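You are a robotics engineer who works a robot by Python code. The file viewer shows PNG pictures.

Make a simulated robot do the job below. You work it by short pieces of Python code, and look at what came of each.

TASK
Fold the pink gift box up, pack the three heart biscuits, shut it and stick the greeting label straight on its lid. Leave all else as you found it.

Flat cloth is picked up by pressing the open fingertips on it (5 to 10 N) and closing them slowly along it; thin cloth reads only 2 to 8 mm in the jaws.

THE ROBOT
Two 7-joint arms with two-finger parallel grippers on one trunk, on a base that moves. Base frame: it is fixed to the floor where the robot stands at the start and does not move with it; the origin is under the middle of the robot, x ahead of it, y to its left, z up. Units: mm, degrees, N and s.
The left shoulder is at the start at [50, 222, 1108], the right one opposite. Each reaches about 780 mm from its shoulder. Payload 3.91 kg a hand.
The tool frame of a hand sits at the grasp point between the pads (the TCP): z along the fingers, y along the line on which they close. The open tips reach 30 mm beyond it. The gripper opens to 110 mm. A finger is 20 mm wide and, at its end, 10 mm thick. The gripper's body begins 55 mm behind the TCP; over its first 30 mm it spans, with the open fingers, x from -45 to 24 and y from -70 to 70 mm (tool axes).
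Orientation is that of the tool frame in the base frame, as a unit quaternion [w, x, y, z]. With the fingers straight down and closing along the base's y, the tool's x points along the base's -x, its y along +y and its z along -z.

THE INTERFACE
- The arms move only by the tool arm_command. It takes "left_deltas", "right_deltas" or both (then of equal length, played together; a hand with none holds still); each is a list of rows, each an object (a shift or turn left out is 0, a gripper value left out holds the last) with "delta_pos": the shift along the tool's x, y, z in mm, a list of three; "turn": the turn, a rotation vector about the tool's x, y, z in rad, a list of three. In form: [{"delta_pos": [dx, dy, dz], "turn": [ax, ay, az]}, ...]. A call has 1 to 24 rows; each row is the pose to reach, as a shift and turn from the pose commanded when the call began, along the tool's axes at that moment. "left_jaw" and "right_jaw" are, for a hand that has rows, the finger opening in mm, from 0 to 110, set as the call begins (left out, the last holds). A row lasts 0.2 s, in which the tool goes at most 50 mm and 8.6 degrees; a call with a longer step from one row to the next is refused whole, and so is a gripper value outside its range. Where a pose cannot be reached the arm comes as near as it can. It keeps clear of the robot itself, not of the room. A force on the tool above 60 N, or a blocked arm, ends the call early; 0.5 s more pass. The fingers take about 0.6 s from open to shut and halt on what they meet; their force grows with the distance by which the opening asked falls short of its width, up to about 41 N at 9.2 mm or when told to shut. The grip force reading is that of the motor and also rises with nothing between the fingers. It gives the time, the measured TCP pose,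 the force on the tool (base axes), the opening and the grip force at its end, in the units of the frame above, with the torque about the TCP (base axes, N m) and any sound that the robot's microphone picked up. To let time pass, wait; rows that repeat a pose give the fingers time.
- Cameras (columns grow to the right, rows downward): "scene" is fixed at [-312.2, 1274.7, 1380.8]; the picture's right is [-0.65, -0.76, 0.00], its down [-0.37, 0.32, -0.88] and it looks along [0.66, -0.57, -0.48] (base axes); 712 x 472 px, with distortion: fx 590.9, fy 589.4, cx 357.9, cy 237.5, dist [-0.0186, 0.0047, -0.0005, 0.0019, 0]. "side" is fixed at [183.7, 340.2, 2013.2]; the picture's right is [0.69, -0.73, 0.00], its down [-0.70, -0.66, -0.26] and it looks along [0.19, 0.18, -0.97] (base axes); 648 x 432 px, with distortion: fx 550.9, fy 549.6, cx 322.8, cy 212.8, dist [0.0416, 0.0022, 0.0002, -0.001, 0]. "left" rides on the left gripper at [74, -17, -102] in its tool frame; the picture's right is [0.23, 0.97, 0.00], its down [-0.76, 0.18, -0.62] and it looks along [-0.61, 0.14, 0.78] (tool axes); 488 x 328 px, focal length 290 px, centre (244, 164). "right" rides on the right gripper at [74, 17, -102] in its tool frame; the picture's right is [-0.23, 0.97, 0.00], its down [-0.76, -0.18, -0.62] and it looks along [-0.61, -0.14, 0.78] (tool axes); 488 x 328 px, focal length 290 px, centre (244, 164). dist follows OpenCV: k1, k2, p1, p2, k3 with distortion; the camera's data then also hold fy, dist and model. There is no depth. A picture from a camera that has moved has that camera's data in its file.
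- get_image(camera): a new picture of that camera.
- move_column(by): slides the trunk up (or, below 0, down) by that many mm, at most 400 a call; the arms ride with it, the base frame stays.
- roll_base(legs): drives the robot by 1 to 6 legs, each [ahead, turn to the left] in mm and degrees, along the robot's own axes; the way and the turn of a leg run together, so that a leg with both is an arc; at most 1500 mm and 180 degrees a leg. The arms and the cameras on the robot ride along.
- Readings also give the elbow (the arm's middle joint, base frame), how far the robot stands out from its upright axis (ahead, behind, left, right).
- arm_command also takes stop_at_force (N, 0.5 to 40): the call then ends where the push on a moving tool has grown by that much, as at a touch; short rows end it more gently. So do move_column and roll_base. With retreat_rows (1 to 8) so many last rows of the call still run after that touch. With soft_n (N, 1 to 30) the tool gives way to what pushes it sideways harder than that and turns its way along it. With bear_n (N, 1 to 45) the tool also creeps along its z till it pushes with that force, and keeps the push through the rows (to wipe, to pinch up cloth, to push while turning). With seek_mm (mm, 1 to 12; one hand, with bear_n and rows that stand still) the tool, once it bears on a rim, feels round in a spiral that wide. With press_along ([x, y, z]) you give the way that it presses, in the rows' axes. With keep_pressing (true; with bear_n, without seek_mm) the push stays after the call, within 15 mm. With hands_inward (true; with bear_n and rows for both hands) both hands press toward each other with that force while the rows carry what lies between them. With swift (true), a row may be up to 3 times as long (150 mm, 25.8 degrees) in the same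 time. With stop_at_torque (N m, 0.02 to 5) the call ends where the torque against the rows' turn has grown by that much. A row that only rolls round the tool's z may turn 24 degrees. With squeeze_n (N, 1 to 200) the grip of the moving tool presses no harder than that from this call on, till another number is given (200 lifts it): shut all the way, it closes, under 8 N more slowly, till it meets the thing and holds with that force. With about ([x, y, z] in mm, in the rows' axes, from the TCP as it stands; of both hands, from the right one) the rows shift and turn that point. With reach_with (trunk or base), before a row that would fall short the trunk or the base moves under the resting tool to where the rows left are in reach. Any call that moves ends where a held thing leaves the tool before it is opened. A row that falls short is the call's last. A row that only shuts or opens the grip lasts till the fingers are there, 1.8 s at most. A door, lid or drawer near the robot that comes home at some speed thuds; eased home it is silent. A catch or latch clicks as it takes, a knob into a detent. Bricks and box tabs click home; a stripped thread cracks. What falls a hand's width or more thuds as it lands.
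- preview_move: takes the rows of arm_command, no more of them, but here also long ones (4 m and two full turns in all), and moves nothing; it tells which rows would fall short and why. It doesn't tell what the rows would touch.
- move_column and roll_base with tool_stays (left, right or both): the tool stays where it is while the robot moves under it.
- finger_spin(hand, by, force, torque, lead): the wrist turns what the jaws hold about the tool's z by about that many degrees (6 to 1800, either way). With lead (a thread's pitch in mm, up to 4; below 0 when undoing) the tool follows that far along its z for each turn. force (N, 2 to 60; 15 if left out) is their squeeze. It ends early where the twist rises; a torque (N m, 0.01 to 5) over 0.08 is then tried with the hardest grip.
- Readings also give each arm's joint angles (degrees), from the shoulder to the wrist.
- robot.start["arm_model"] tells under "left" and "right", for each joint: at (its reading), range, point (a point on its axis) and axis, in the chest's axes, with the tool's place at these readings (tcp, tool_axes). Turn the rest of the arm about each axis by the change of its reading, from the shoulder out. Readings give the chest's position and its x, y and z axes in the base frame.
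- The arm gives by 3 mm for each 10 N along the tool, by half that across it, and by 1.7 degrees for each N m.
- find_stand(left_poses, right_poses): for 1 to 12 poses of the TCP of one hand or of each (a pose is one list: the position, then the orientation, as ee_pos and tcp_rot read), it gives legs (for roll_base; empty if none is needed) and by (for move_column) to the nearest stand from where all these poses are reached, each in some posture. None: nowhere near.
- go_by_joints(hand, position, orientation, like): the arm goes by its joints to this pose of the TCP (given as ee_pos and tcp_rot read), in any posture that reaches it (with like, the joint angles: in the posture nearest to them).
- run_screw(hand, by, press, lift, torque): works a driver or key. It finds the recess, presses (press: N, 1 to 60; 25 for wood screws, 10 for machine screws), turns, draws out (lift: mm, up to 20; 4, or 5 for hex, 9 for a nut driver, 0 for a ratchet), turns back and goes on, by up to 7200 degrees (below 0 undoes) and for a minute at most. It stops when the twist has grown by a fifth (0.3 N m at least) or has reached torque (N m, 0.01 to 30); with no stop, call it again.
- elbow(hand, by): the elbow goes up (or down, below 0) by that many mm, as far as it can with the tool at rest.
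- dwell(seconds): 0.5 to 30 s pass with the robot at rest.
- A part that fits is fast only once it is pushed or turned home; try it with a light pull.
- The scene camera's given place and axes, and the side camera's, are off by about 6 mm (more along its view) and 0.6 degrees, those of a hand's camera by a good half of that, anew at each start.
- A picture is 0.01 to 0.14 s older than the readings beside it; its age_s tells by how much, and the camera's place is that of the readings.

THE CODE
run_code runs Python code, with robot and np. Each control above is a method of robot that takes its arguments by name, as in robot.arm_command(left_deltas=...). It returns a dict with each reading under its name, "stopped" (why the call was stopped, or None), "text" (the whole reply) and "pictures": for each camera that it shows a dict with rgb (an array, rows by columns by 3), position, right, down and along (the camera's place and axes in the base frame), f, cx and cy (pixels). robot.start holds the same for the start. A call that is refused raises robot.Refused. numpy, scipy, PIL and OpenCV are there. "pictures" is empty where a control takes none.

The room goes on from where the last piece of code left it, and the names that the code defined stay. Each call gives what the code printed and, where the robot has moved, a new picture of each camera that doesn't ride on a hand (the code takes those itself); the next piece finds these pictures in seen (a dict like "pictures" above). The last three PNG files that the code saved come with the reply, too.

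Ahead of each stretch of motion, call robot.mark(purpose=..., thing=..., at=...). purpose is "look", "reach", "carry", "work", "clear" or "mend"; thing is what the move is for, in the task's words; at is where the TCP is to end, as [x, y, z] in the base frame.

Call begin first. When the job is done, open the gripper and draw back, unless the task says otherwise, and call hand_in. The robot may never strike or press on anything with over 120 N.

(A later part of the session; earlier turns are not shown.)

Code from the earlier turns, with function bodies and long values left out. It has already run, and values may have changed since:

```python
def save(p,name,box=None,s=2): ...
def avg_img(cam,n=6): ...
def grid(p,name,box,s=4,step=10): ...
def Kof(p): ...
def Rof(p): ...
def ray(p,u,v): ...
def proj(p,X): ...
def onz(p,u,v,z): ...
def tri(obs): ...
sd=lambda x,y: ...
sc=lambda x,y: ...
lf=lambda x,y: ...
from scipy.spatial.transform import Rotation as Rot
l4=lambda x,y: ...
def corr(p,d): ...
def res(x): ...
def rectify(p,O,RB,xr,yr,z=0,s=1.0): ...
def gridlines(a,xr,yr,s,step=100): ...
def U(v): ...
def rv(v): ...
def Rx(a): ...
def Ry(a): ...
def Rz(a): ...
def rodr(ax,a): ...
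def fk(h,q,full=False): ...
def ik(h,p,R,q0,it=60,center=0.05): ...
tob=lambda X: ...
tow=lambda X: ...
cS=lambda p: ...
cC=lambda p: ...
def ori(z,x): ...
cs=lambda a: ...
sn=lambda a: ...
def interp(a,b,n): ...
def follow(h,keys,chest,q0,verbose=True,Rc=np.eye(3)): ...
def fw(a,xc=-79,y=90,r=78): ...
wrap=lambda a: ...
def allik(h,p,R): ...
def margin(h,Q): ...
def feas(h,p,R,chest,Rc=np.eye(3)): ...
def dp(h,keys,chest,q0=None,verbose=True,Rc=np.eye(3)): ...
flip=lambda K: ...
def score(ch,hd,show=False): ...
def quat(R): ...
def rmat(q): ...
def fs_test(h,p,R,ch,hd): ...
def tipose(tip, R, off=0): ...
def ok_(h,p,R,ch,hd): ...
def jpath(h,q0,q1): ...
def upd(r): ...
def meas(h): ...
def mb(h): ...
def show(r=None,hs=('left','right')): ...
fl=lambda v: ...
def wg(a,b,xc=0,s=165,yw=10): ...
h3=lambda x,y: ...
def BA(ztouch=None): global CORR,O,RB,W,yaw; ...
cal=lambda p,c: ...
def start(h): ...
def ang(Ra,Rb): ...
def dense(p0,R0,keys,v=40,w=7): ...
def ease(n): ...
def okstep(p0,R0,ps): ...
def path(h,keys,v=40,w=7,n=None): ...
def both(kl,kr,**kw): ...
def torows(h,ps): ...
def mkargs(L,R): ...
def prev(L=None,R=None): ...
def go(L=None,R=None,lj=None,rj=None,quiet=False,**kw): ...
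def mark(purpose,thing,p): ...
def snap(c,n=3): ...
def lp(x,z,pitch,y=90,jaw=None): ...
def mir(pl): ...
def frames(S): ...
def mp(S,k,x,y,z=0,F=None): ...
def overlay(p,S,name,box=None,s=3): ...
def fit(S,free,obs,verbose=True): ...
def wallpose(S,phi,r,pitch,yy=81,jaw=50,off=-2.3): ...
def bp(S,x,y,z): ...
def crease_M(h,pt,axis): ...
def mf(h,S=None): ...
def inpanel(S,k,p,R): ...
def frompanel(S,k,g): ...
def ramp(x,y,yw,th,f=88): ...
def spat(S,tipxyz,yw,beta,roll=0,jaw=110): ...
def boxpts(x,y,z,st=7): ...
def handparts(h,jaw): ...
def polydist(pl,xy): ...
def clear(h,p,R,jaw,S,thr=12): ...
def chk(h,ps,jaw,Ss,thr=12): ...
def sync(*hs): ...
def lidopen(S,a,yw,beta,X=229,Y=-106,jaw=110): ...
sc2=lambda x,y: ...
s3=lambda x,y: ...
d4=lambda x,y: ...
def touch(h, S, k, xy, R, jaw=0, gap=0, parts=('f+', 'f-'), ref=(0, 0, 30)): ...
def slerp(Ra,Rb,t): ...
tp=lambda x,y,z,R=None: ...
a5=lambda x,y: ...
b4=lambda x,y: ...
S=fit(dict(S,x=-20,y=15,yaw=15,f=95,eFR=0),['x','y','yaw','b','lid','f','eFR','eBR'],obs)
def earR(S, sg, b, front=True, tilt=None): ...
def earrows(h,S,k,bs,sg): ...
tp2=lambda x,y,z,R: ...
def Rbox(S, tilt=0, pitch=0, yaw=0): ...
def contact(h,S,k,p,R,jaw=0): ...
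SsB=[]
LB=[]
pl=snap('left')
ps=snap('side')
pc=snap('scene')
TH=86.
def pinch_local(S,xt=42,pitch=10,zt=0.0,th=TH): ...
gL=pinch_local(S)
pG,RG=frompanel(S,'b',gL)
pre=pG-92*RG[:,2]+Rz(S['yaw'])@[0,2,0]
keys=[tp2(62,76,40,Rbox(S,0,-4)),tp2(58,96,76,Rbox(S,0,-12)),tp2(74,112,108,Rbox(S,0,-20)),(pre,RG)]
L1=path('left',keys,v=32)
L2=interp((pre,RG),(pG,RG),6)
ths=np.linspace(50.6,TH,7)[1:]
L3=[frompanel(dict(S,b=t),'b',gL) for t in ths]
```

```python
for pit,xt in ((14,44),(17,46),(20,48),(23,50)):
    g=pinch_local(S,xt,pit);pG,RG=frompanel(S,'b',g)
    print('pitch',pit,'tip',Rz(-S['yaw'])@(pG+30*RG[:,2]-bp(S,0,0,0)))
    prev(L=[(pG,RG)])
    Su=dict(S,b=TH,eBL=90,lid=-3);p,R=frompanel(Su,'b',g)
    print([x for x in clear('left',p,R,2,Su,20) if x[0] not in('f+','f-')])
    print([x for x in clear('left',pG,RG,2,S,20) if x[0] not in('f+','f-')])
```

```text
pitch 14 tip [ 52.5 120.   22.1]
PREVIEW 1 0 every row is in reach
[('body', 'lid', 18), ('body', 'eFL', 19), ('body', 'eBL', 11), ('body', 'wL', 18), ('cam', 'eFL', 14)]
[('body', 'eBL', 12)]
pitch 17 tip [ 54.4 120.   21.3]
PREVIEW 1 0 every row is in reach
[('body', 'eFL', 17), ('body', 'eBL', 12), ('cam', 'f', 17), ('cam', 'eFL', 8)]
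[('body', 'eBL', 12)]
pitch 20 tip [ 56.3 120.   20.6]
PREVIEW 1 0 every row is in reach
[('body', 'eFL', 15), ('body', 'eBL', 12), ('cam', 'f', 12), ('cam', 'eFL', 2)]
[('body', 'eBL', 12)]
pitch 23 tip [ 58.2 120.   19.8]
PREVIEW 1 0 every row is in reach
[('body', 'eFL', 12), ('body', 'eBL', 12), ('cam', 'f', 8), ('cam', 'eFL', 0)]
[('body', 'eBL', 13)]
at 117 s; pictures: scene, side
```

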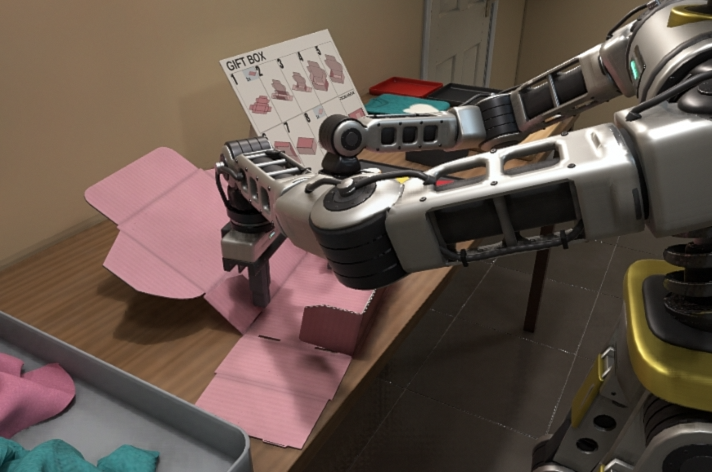

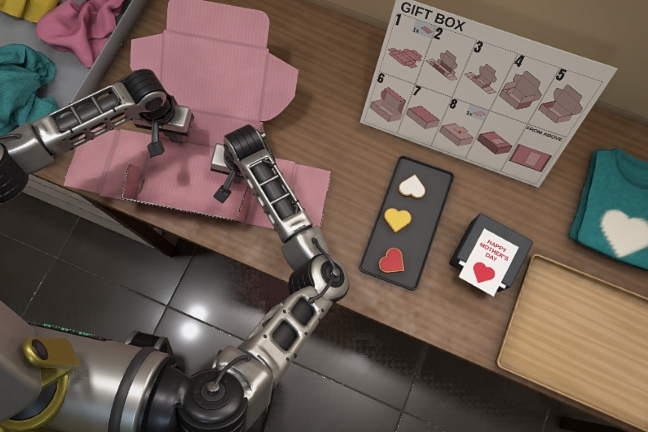

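```python
gL=pinch_local(S,44,15);pG,RG=frompanel(S,'b',gL)
keys=[tp2(61,76,40,Rbox(S,0,-2)),tp2(43,94,58,Rbox(S,0,-7)),tp2(20,108,62,Rbox(S,0,-12)),tp2(-4,121,56,Rbox(S,0,-16))]
L1=path('left',keys,v=25)
chk('left',L1,[0]*len(L1),[dict(S,eBL=max(86,165-22*i)) for i in range(len(L1))],thr=10);t=prev(L=L1)
print(clear('left',*L1[-1],28,S,14))
if 'every row' in t:
    mark('reach','back-left ear, to hold the back wall',pG)
    r=go(L=L1)
    pl=snap('left');overlay(pl,S,'a.png',s=2)
    ps=snap('side');overlay(ps,S,'b.png',box=(60,0,350,240),s=4);pc=snap('scene');overlay(pc,S,'c.png',box=(80,100,440,460),s=3)
```

```text
left 0 [('f+', 'eBL', 4), ('f-', 'eBL', 1)]
left 1 [('f+', 'eBL', 5), ('f-', 'eBL', -1)]
left 2 [('f+', 'eBL', 5), ('f-', 'eBL', -1)]
left 3 [('f+', 'eBL', 0), ('f-', 'eBL', 2)]
left 4 [('f+', 'eFL', 10)]
left 5 [('f+', 'eFL', 2), ('f-', 'eFL', 5)]
PREVIEW 6 0 every row is in reach
[('f+', 'eFL', 8)]
  > left joints allow a turn about the tool's z of: [220.0, -120.0]
t=118.4 left: tcp [-36.5 152.9  84.3] z [-0.27, -0.06, -0.96] x [-0.94, -0.22, 0.27] F [-0.4 -0.2  0.3] T [0.02, -0.01, 0.01] jaw 0.0 28.2 q [68, 23, -74, 72, 81, -100, 49]
t=118.4 right: tcp [ 20.4 -50.8  29.8] z [-0.04, 0.21, -0.98] x [-0.97, -0.22, -0.0] F [-2.8 -4.3 22.1] T [-0.17, 0.12, 0.0] jaw 0.0 31.9 q [50, 21, -58, 78, 60, -87, 42]
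at 118 s; pictures: scene, side, a.png, b.png, c.png
```

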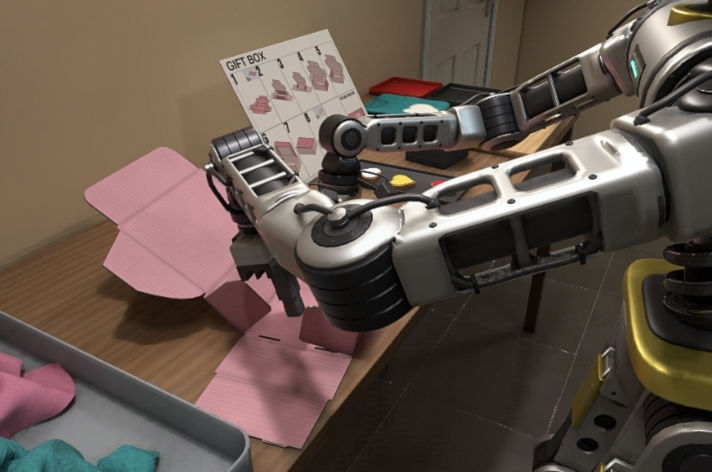

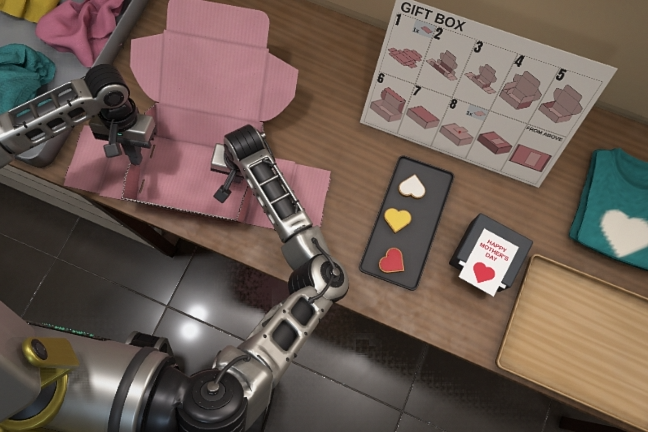

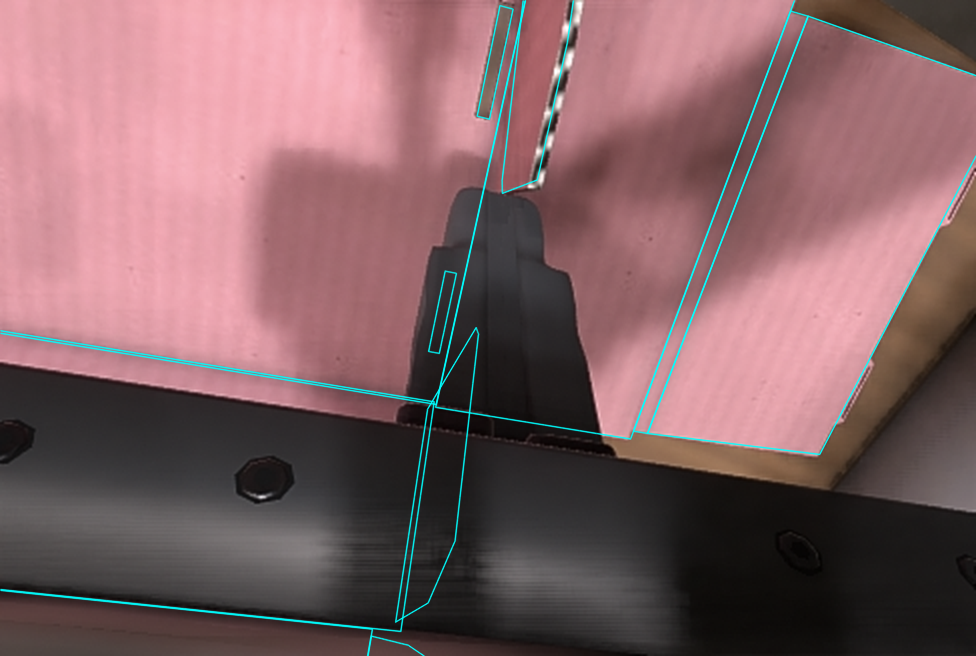

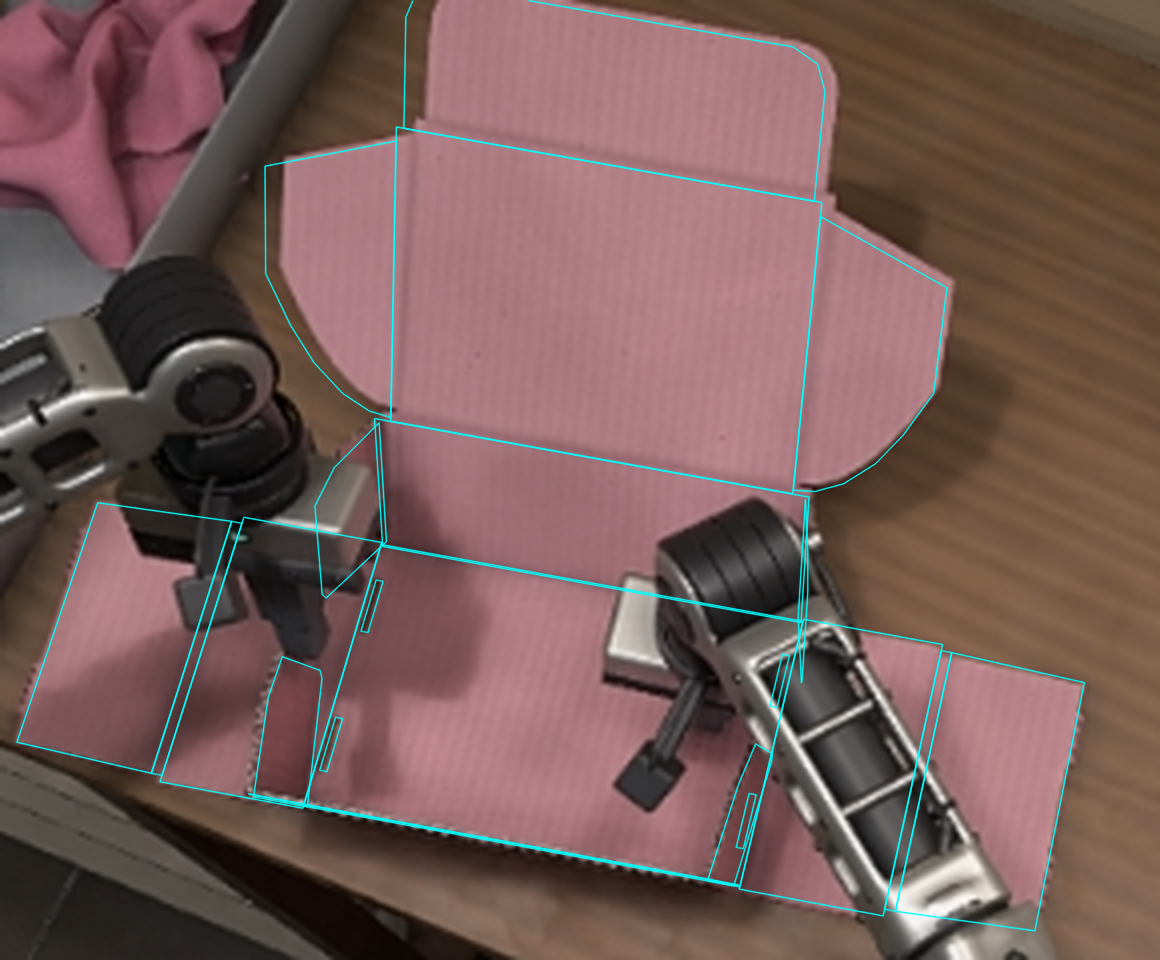

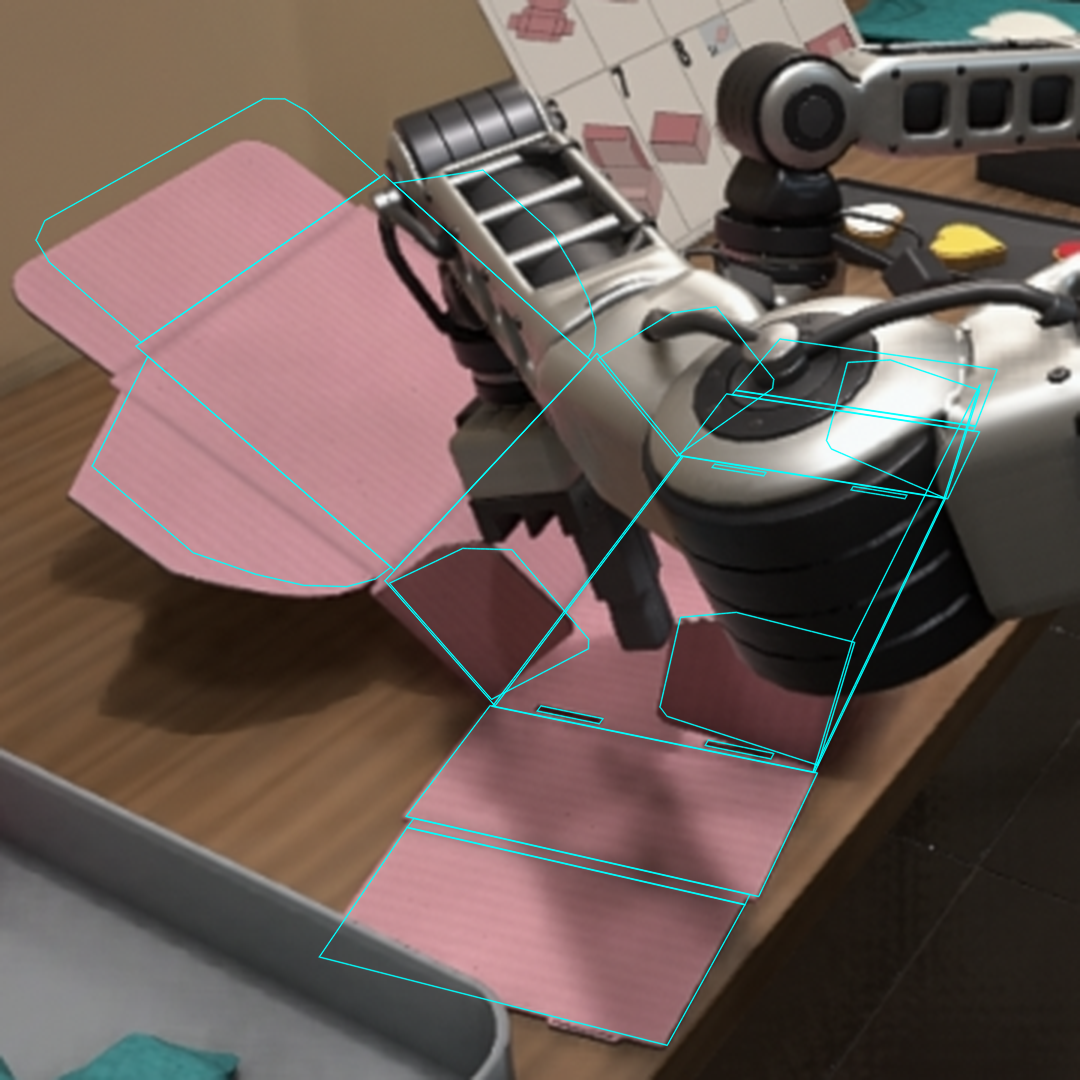

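```python
def scp(u,v,o=(80,100),s=3): return (o[0]+u/s-0.5,o[1]+v/s-0.5)
def sdp(u,v,o=(60,0),s=4): return (o[0]+u/s-0.5,o[1]+v/s-0.5)
obs=[(pc,'b',(157.5,121,-1),scp(372,591)),(pc,'wL',(280.5,181.5,-1),scp(68,497)),(pc,'lid',(312,112,-1),scp(110,382)),(pc,'eBL',(84,194,-1),scp(573,630)),
     (ps,'wL',(280.5,181.5,0),sdp(285,158)),(ps,'wR',(280.5,-181.5,0),sdp(954,280)),(ps,'lid',(312,112,0),sdp(415,120)),(ps,'lid',(312,-112,0),sdp(834,195))]
S2=fit(S,['b','lid','eBL'],obs)
S.update(b=S2['b'],lid=S2['lid'],eBL=86)
overlay(pc,S,'c.png',box=(80,100,440,460),s=3)
for pit,xt in ((15,44),(17,45),(19,46),(21,47)):
    g=pinch_local(S,xt,pit);pG,RG=frompanel(S,'b',g)
    print('pitch',pit,'tip',Rz(-S['yaw'])@(pG+30*RG[:,2]-bp(S,0,0,0)))
    prev(L=[(pG,RG)])
    Su=dict(S,b=TH,eBL=90,lid=-3);p,R=frompanel(Su,'b',g)
    print([x for x in clear('left',p,R,2,Su,20) if x[0] not in('f+','f-')])
```

```text
{'b': 43.3, 'lid': -10.3, 'eBL': 85.7} res [0.4 0.3 0.2 0.  0.5 0.3 0.3 0.4]
pitch 15 tip [ 55.7 120.   25.4]
PREVIEW 1 0 left hand would fall short: row 1 (row 1: the arm is stretched; short by 13.0 mm and 2.0 degrees; the last pose is in reach with the trunk moved by -100.0 mm; with reach_with the robot looks for a place from which the rows are in reach)
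[('body', 'eFL', 18), ('body', 'eBL', 12), ('cam', 'f', 20), ('cam', 'eFL', 12)]
pitch 17 tip [ 56.7 120.   24.9]
PREVIEW 1 0 left hand would fall short: row 1 (row 1: the arm is stretched; short by 9.0 mm and 1.0 degrees; the last pose is in reach with the trunk moved by -50.0 mm; with reach_with the robot looks for a place from which the rows are in reach)
[('body', 'eFL', 16), ('body', 'eBL', 12), ('cam', 'f', 16), ('cam', 'eFL', 8)]
pitch 19 tip [ 57.6 120.   24.5]
PREVIEW 1 0 left hand would fall short: row 1 (row 1: the arm is stretched; short by 6.0 mm and 1.0 degrees; the last pose is in reach with the trunk moved by -50.0 mm; with reach_with the robot looks for a place from which the rows are in reach)
[('body', 'eFL', 14), ('body', 'eBL', 12), ('cam', 'f', 12), ('cam', 'eFL', 4)]
pitch 21 tip [ 58.6 120.   24.1]
PREVIEW 1 0 every row is in reach
[('body', 'eFL', 12), ('body', 'eBL', 13), ('cam', 'f', 10), ('cam', 'eFL', 1)]
at 118 s; pictures: scene, side, c.png
```

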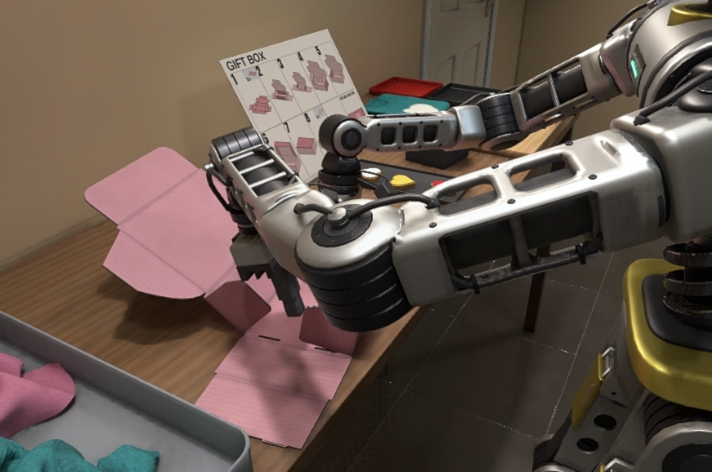

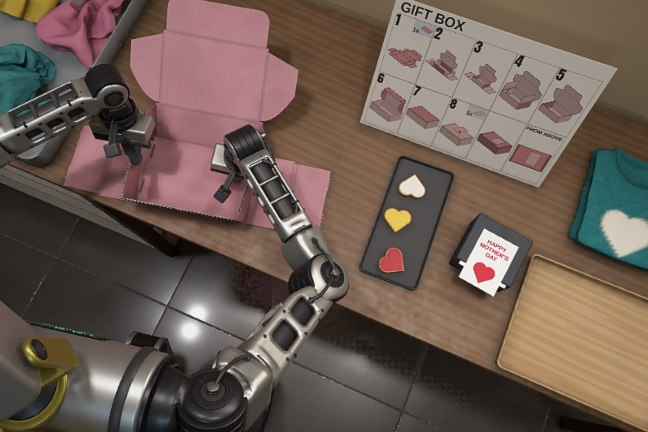

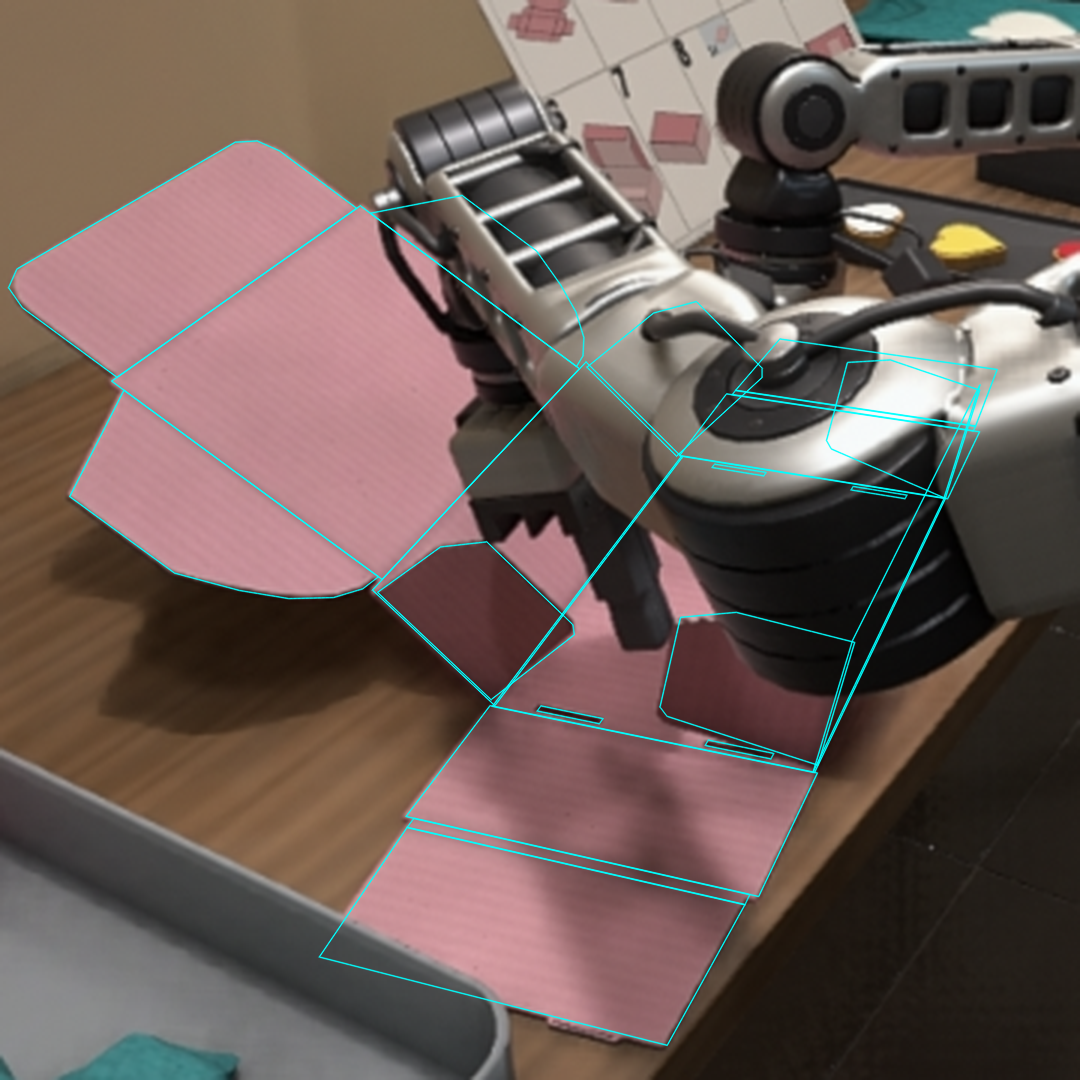

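```python
_hp0=handparts
def handparts(h,jaw):
    d=_hp0(h,jaw);sg=1 if h=='left' else -1
    c=np.array([74,-17*sg,-102.]);A=np.array([[0.23*sg,0.97,0],[-0.76,0.18*sg,-0.62],[-0.61,0.14*sg,0.78]])
    d['cam']=c+boxpts((-15,15),(-15,15),(-30,2),5)@A
    return d
for pit,xt in ((19,42),(20,43),(21,44),(21,46)):
    g=pinch_local(S,xt,pit);pG,RG=frompanel(S,'b',g)
    print('pitch',pit,xt,'tip',Rz(-S['yaw'])@(pG+30*RG[:,2]-bp(S,0,0,0)))
    prev(L=[(pG,RG)])
    Su=dict(S,b=TH,eBL=90,lid=-5);p,R=frompanel(Su,'b',g)
    print([x for x in clear('left',p,R,2,Su,20) if x[0] not in('f+','f-')])
gL=pinch_local(S,43,20);pG,RG=frompanel(S,'b',gL)
L2=path('left',[tp2(10,121.5,52,Rbox(S,0,-18)),tp2(36,121,42,Rbox(S,0,-20)),(pG,RG)],v=20)
chk('left',L2,28,S,thr=9);prev(L=L2)
```

```text
pitch 19 42 tip [ 54.7 120.   27.2]
PREVIEW 1 0 every row is in reach
[('body', 'eFL', 10), ('body', 'eBL', 14), ('cam', 'f', 20), ('cam', 'eFL', 14)]
pitch 20 43 tip [ 55.5 120.   26.6]
PREVIEW 1 0 every row is in reach
[('body', 'eFL', 10), ('body', 'eBL', 14), ('cam', 'f', 18), ('cam', 'eFL', 12)]
pitch 21 44 tip [ 56.4 120.   26.1]
PREVIEW 1 0 every row is in reach
[('body', 'eFL', 10), ('body', 'eBL', 14), ('cam', 'f', 16), ('cam', 'eFL', 11)]
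pitch 21 46 tip [ 57.8 120.   24.7]
PREVIEW 1 0 every row is in reach
[('body', 'eFL', 11), ('body', 'eBL', 13), ('cam', 'f', 17), ('cam', 'eFL', 11)]
left 3 [('f+', 'eBL', 8)]
left 4 [('f+', 'eBL', 8)]
PREVIEW 5 0 every row is in reach
at 118 s; pictures: scene, side
```

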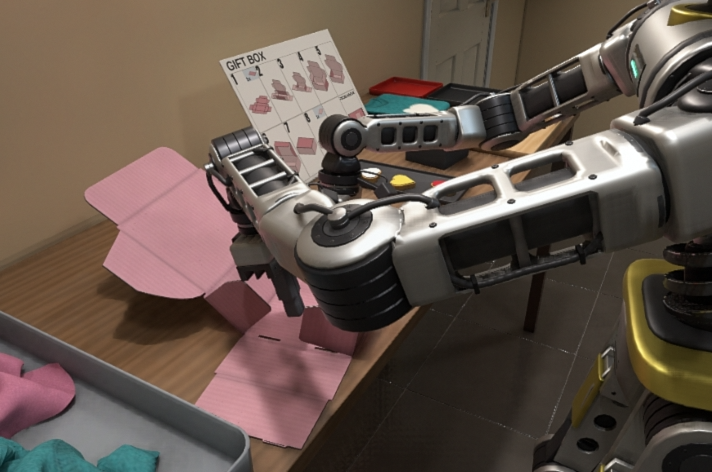

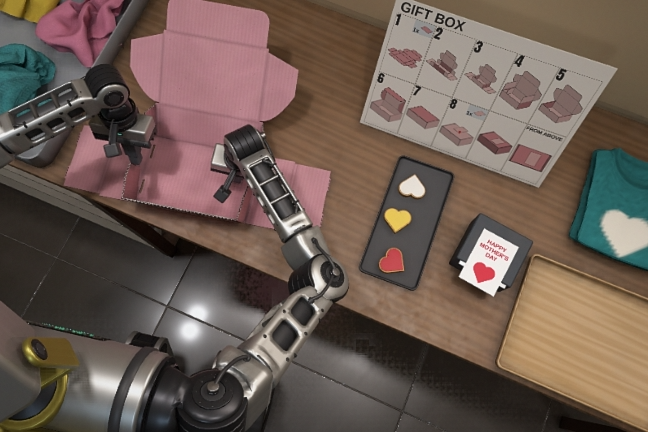

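```python
mark('reach','back-left ear, to hold the back wall',pG)
r=go(L=L2,lj=28)
pl=snap('left');overlay(pl,S,'a.png',s=2)
pc=snap('scene');overlay(pc,S,'c.png',box=(80,100,440,460),s=3)
p,R=mb('left');print('tip',Rz(-S['yaw'])@(p+30*R[:,2]-bp(S,0,0,0)),np.round(Rot.from_matrix(R@RG.T).as_rotvec(degrees=True),2))
```

```text
> left joints allow a turn about the tool's z of: [190.0, -160.0]
t=119.8 left: tcp [ 24.9 165.8  53.6] z [-0.37, -0.09, -0.92] x [-0.9, -0.21, 0.39] F [ 0.4 -0.4  0.4] T [0.02, -0.02, -0.02] jaw 28.2 0.0 q [74, -2, -76, 15, 79, -99, 19]
t=119.8 right: tcp [ 20.4 -50.8  29.8] z [-0.04, 0.21, -0.98] x [-0.97, -0.22, -0.0] F [-3.1 -5.6 21.5] T [-0.19, 0.12, 0.02] jaw 0.0 32.3 q [50, 21, -58, 78, 60, -87, 42]
tip [ 55.9 120.3  25.9] [-0.2 -0.1  0.3]
at 120 s; pictures: scene, side, a.png, c.png
```

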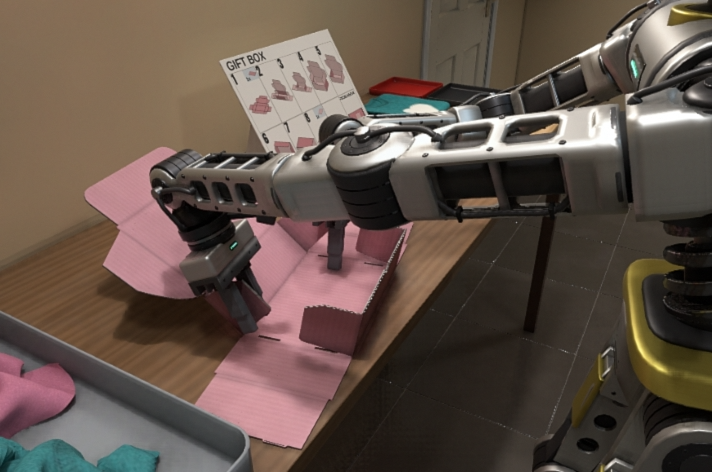

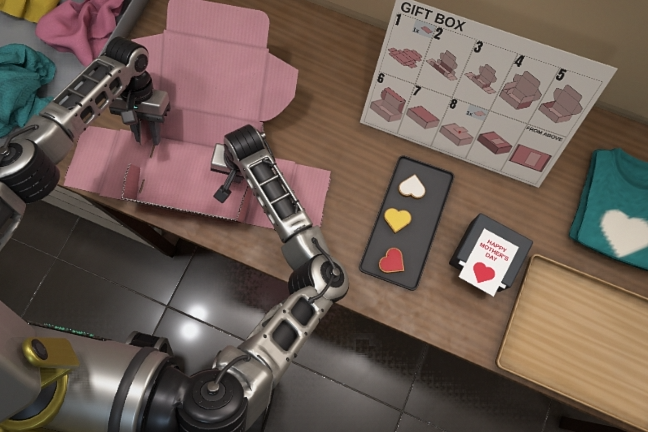

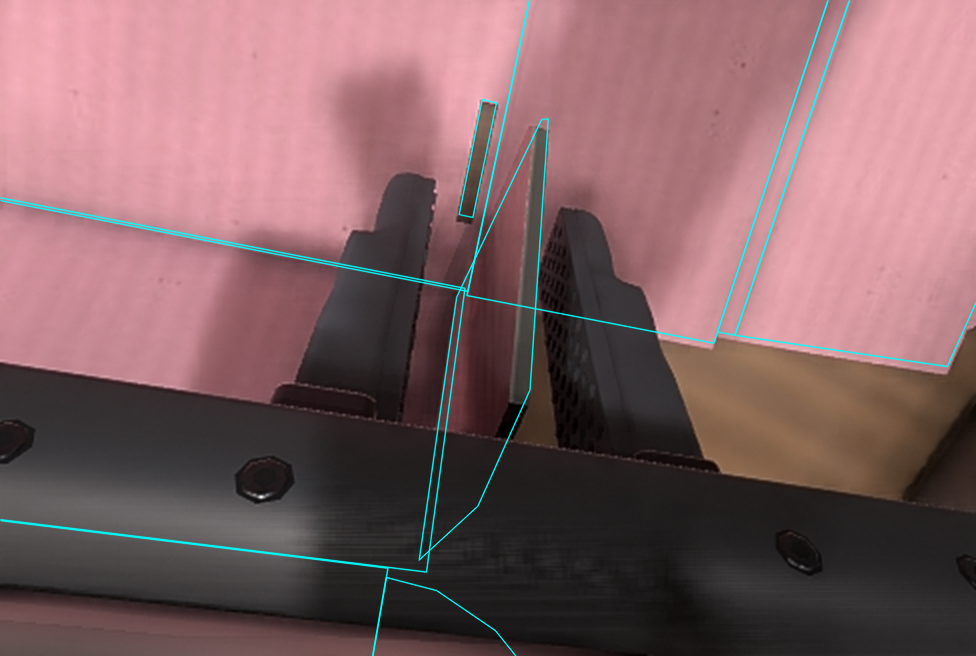

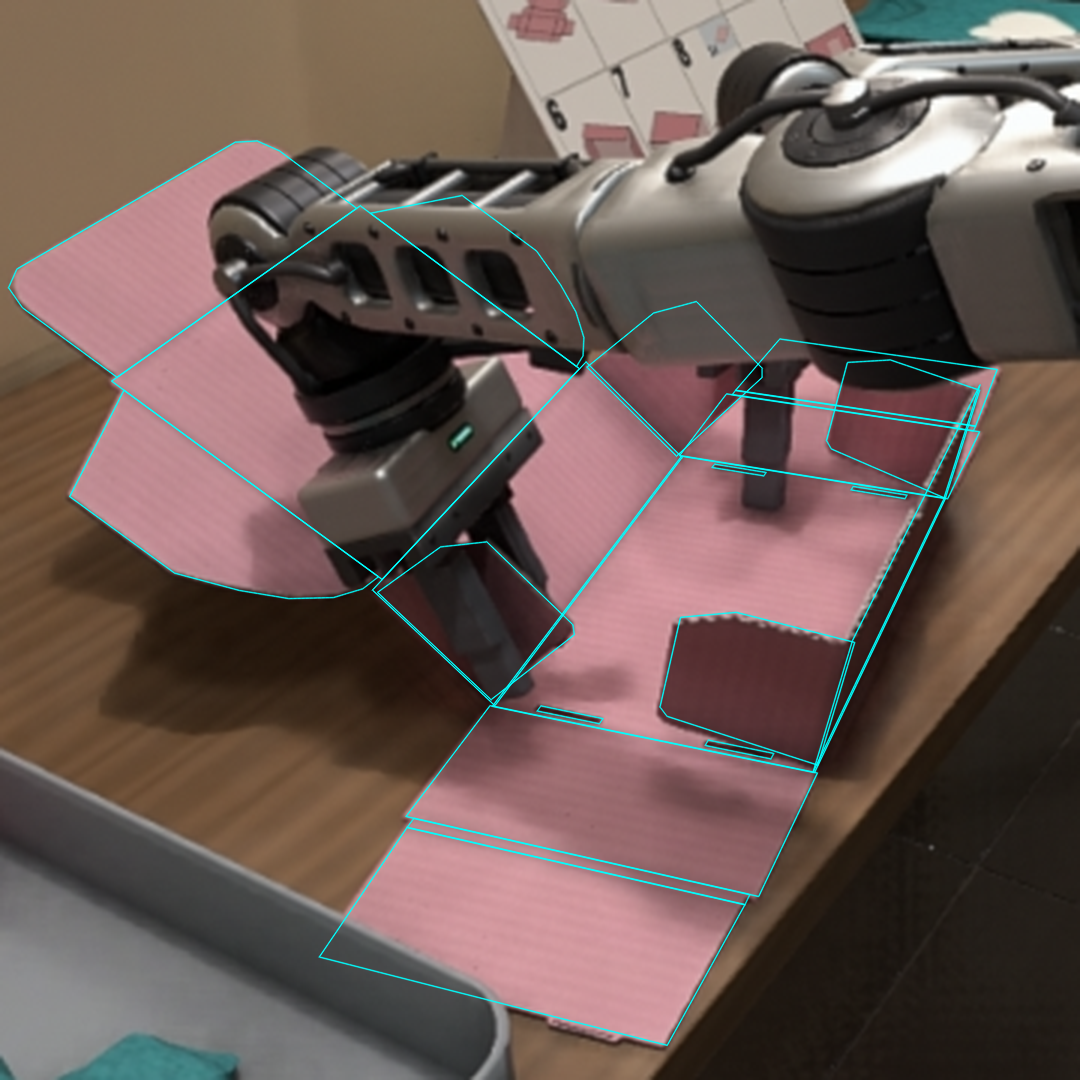

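```python
pr,Rr=mb('right');sync('right')
R1=path('right',[(pr-45*Rr[:,2],Rr),(pr-45*Rr[:,2]+Rz(S['yaw'])@[-14,-8,85],Rbox(S,-12,10))],v=36)
chk('right',R1,0,S,thr=8);t=prev(R=R1)
mark('work','back-left ear, to hold the back wall',pG)
r=go(L=[start('left')]*len(R1),R=R1,lj=0)
sync('right')
pl=snap('left');overlay(pl,dict(S,eBL=90),'a.png',s=2)
pr_=snap('right');overlay(pr_,S,'b.png',s=2)
pc=snap('scene');overlay(pc,dict(S,eBL=90),'c.png',box=(80,100,440,460),s=3)
for h in('left','right'):
    p,R=mb(h);print(h,'tip',Rz(-S['yaw'])@(p+30*R[:,2]-bp(S,0,0,0)))
```

```text
PREVIEW 0 5 every row is in reach
  > left joints allow a turn about the tool's z of: [190.0, -160.0]
  > right joints allow a turn about the tool's z of: [130.0, -230.0]
t=122.0 left: tcp [ 26.8 167.7  52.5] z [-0.38, -0.08, -0.92] x [-0.9, -0.21, 0.39] F [-0.3  1.   0.3] T [-0.02, 0.02, 0.01] jaw 2.3 41.0 q [74, -4, -76, 11, 79, -99, 17]
t=122.0 right: tcp [  8.4 -70.7 146.3] z [0.12, 0.23, -0.97] x [-0.97, -0.18, -0.16] F [0.8 0.  0.3] T [0.01, 0.02, 0.01] jaw 0.0 31.4 q [55, 29, -52, 100, 61, -97, 54]
left tip [ 58.1 122.2  24.8]
right tip [   3.9 -100.3  117.3]
at 122 s; pictures: scene, side, a.png, b.png, c.png
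```

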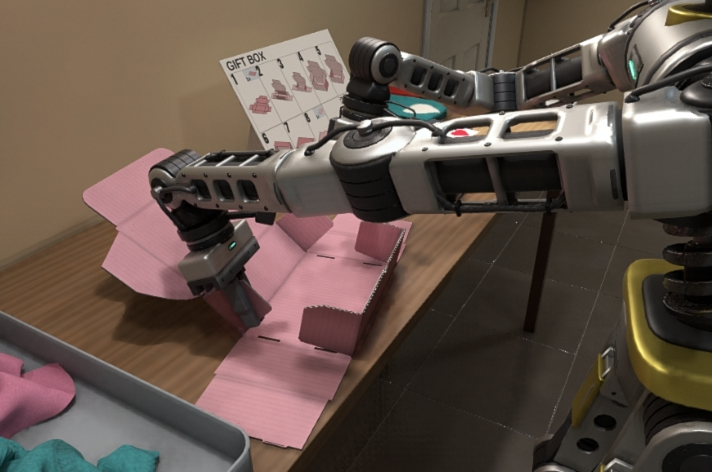

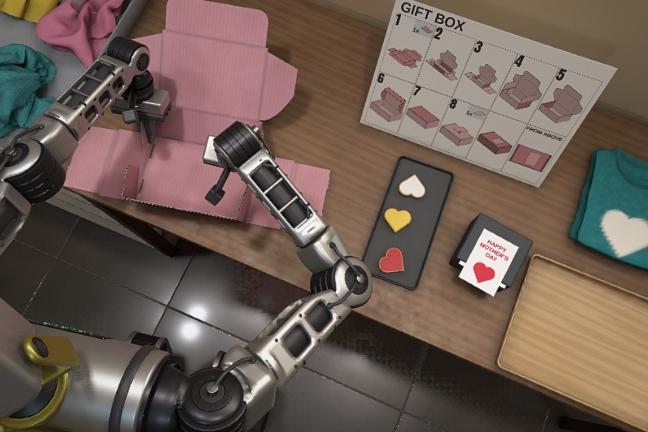

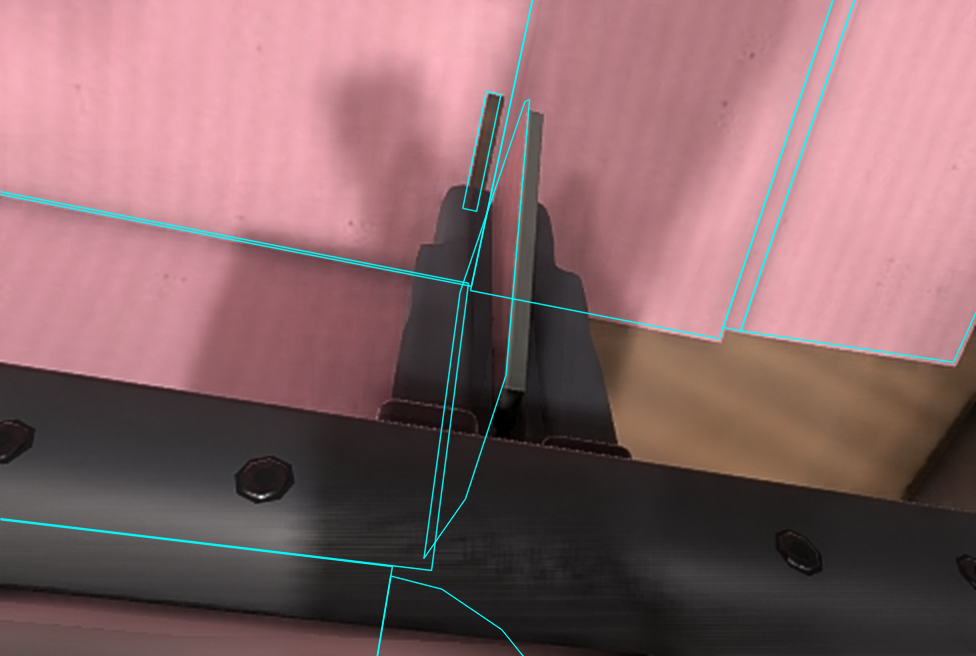

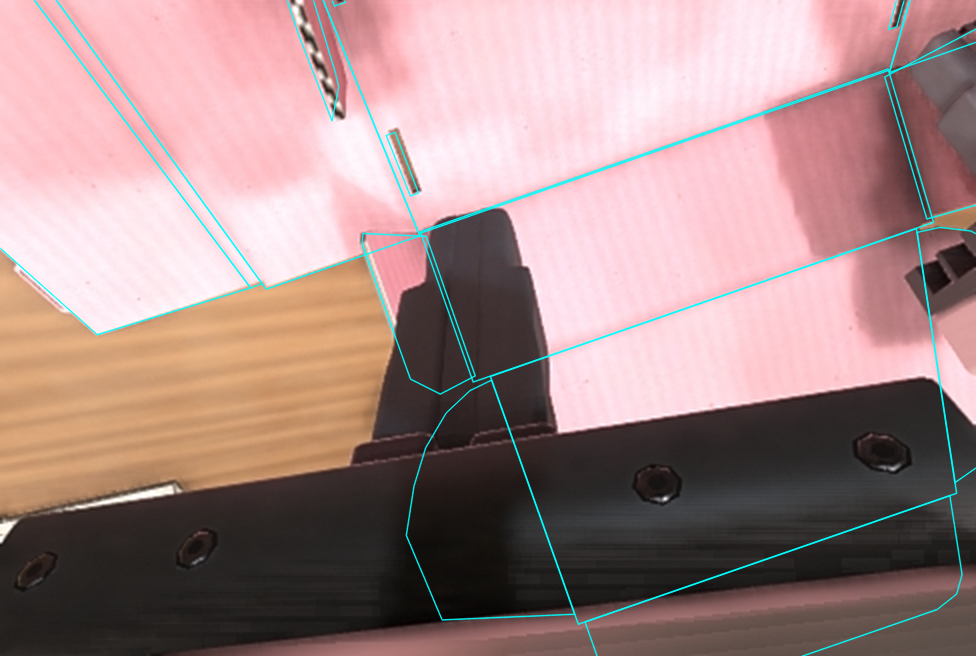

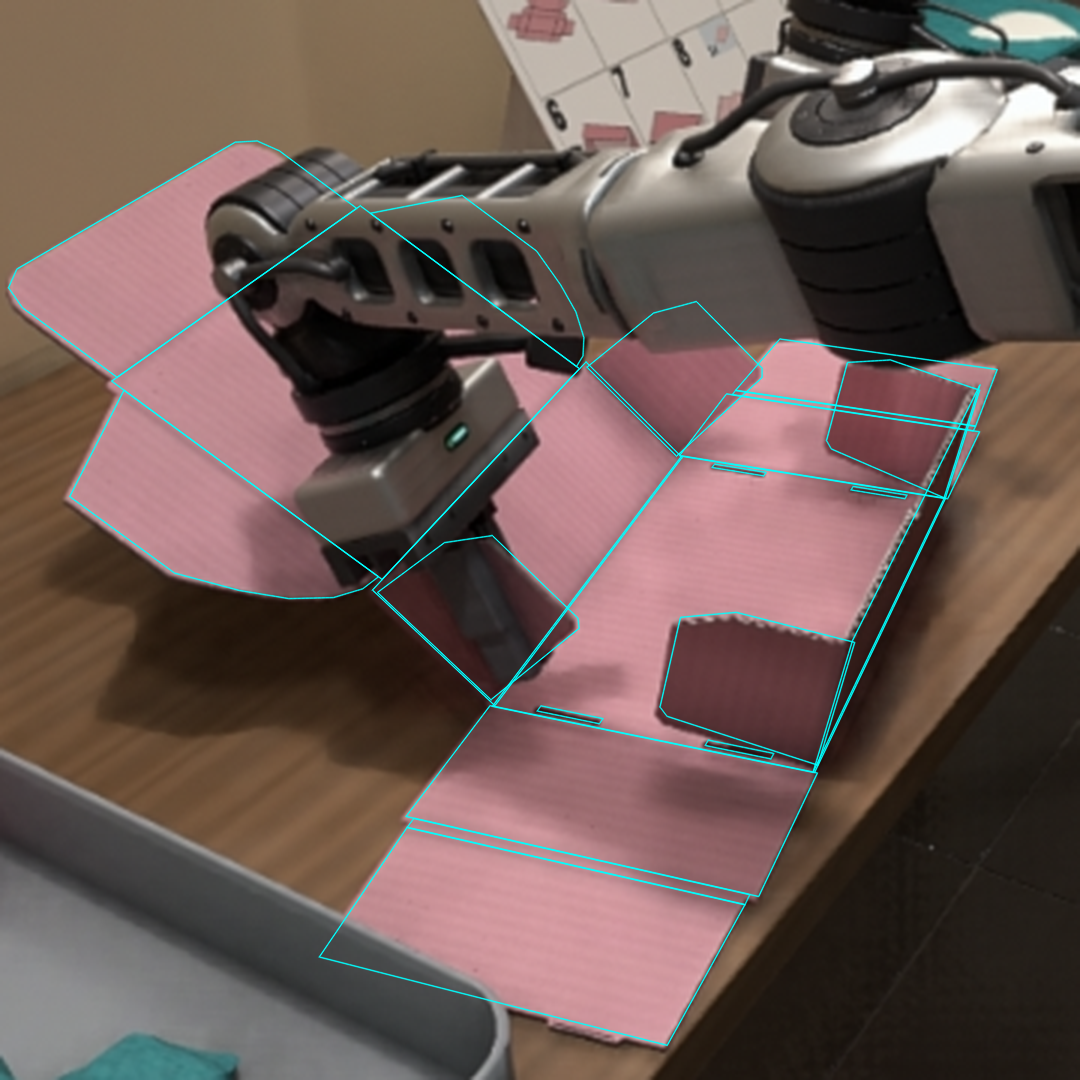

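```python
sync('left');S['y']+=1.0
pl0,Rl0=mb('left');gL=inpanel(S,'b',pl0,Rl0)
def lowtip(p,R,jaw=2): 
    hp=handparts('left',jaw);return (p+np.r_[hp['f+'],hp['f-']]@R.T)[:,2].min()
for t in (84,86,87,88,89,90): print(t,round(lowtip(*frompanel(dict(S,b=t),'b',gL)),2))
THc=next(t for t in np.arange(80,95,0.1) if lowtip(*frompanel(dict(S,b=t),'b',gL))<0)
ths=S['b']+(THc-S['b'])*ease(9)
L3=[frompanel(dict(S,b=t),'b',gL) for t in ths]
L3+= [(L3[-1][0]+[0,0,-d],L3[-1][1]) for d in (4,8,8)]
Su=dict(S,b=THc,eBL=90,lid=-8)
bsR=[76,92,110,128,144,157,167,174]
RB_=[touch('right',dict(Su,eBR=b),'eBR',(79+48,-178),Rbox(S,-np.interp(b,[75,110,160],[14,12,0]),np.interp(b,[75,130],[14,20]))) for b in bsR]
for b,(p,R) in zip(bsR,RB_): print(b,Rz(-S['yaw'])@(p+30*R[:,2]-bp(S,0,0,0)),contact('right',dict(Su,eBR=b),'eBR',p,R))
chk('right',RB_,0,[dict(Su,eBR=b) for b in bsR],thr=14)
pA=RB_[0][0]+Rz(S['yaw'])@[-2,-10,0];RA=RB_[0][1]
R2=path('right',[tp2(8,-150,122,Rbox(S,-13,12)),(pA-30*RA[:,2],RA),(pA,RA,20)],n=len(L3))
print(len(R2),len(L3),okstep(*start('left'),L3))
chk('right',R2,0,[dict(S,b=t,lid=-9) for t in list(ths)+[THc]*3],thr=14)
t=prev(L=L3,R=R2)
```

```text
84 1.66
86 0.18
87 -0.56
88 -1.29
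89 -2.03
90 -2.77
76 [  29.2 -147.    50.3] (array([ 126.4, -184.9,   -2. ]), array([10., 10., 30.]))
92 [  23.9 -129.    50.7] (array([ 126. , -187.9,   -2. ]), array([10., 10., 30.]))
110 [  23.4 -112.1   50.7] (array([ 132.7, -172.5,   -2. ]), array([-10.,  10.,  30.]))
128 [ 27.9 -95.4  50.4] (array([ 132.3, -176.7,   -2. ]), array([-10.,  10.,  30.]))
144 [ 36.7 -81.4  49.8] (array([ 131.7, -180.5,   -2. ]), array([-10.,  10.,  30.]))
157 [ 47.3 -71.8  49.2] (array([ 131.1, -183.6,   -2. ]), array([-10.,  10.,  30.]))
167 [ 57.2 -66.2  48.5] (array([ 131. , -185.7,   -2. ]), array([-10.,  10.,  30.]))
174 [ 65.  -63.5  48. ] (array([ 131., -187.,   -2.]), array([-10.,  10.,  30.]))
right 0 [('f+', 'eBR', 0), ('f-', 'eBR', 9)]
right 1 [('f+', 'eBR', 0), ('f-', 'eBR', 10)]
right 2 [('f+', 'eBR', 0), ('f-', 'eBR', 9)]
right 3 [('f+', 'eBR', 0), ('f-', 'eBR', 8)]
right 4 [('f+', 'eBR', 0), ('f-', 'eBR', 6)]
right 5 [('f+', 'eBR', 0), ('f-', 'eBR', 4)]
right 6 [('f+', 'eBR', 0), ('f-', 'eBR', 2)]
right 7 [('f+', 'b', 7), ('f+', 'eBR', 0), ('f-', 'b', 7), ('f-', 'eBR', 1)]
12 12 True
right 9 [('f+', 'eBR', 12)]
right 10 [('f+', 'eBR', 10)]
right 11 [('f+', 'eBR', 8)]
PREVIEW 12 12 every row is in reach
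at 122 s; pictures: scene, side
```

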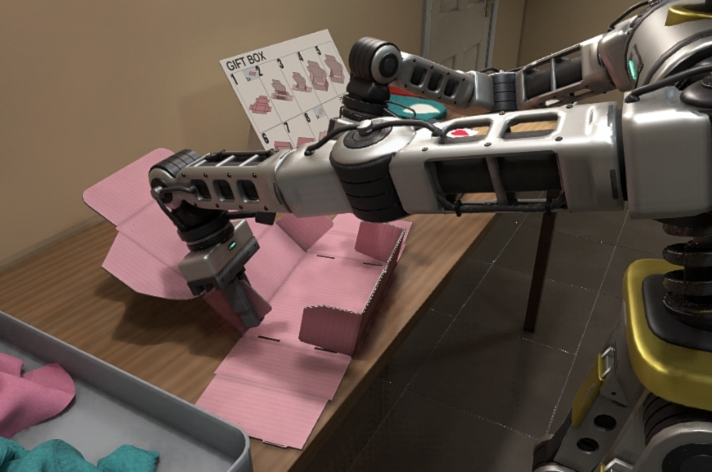

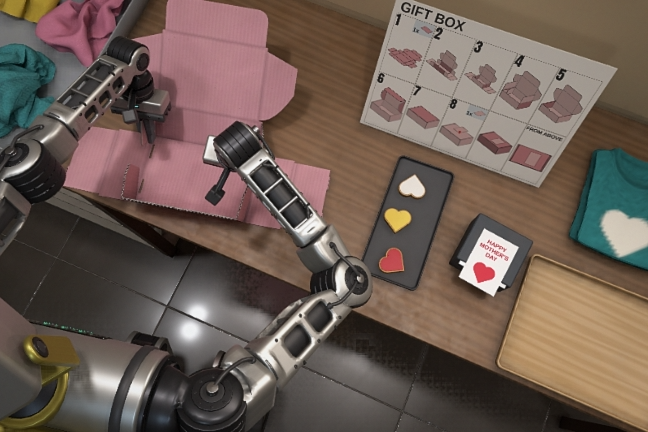

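```python
pA=RB_[0][0]+Rz(S['yaw'])@[-4,-18,0]
R2=path('right',[tp2(8,-156,122,Rbox(S,-13,12)),(pA-30*RA[:,2],RA),(pA,RA,20)],n=len(L3))
mark('work','back wall of the gift box',L3[-1][0])
r=go(L=L3,R=R2)
S.update(b=THc,eBL=90,lid=-8)
pl=snap('left');overlay(pl,S,'a.png',s=2)
pr_=snap('right');overlay(pr_,S,'b.png',s=2)
pc=snap('scene');ps=snap('side');overlay(pc,S,'c.png',box=(80,60,440,460),s=3)
def tips():
    for h in('left','right'):
        p,R=mb(h);print(h,'tip',Rz(-S['yaw'])@(p+30*R[:,2]-bp(S,0,0,0)))
tips();print(lowtip(*mb('left')))
```

```text
> left joints allow a turn about the tool's z of: [260.0, -160.0]
  > right joints allow a turn about the tool's z of: [180.0, -220.0]
t=125.3 left: tcp [ -7.7 158.1  31.2] z [0.35, 0.08, -0.93] x [-0.91, -0.22, -0.35] F [-4.3  2.5 14.6] T [0.1, -0.01, 0.04] jaw 2.3 41.2 q [62, 32, -83, 94, 46, -74, 68]
t=125.3 right: tcp [  42.  -128.6   80.9] z [0.19, 0.28, -0.94] x [-0.96, -0.16, -0.24] F [ 0.1 -0.1 -0.8] T [-0.01, 0.01, 0.01] jaw 0.0 31.7 q [46, 38, -50, 97, 58, -82, 43]
left tip [ 44.4 119.4   3.1]
right tip [  25.8 -164.3   52.6]
-0.44872298227856433
at 125 s; pictures: scene, side, a.png, b.png, c.png
```

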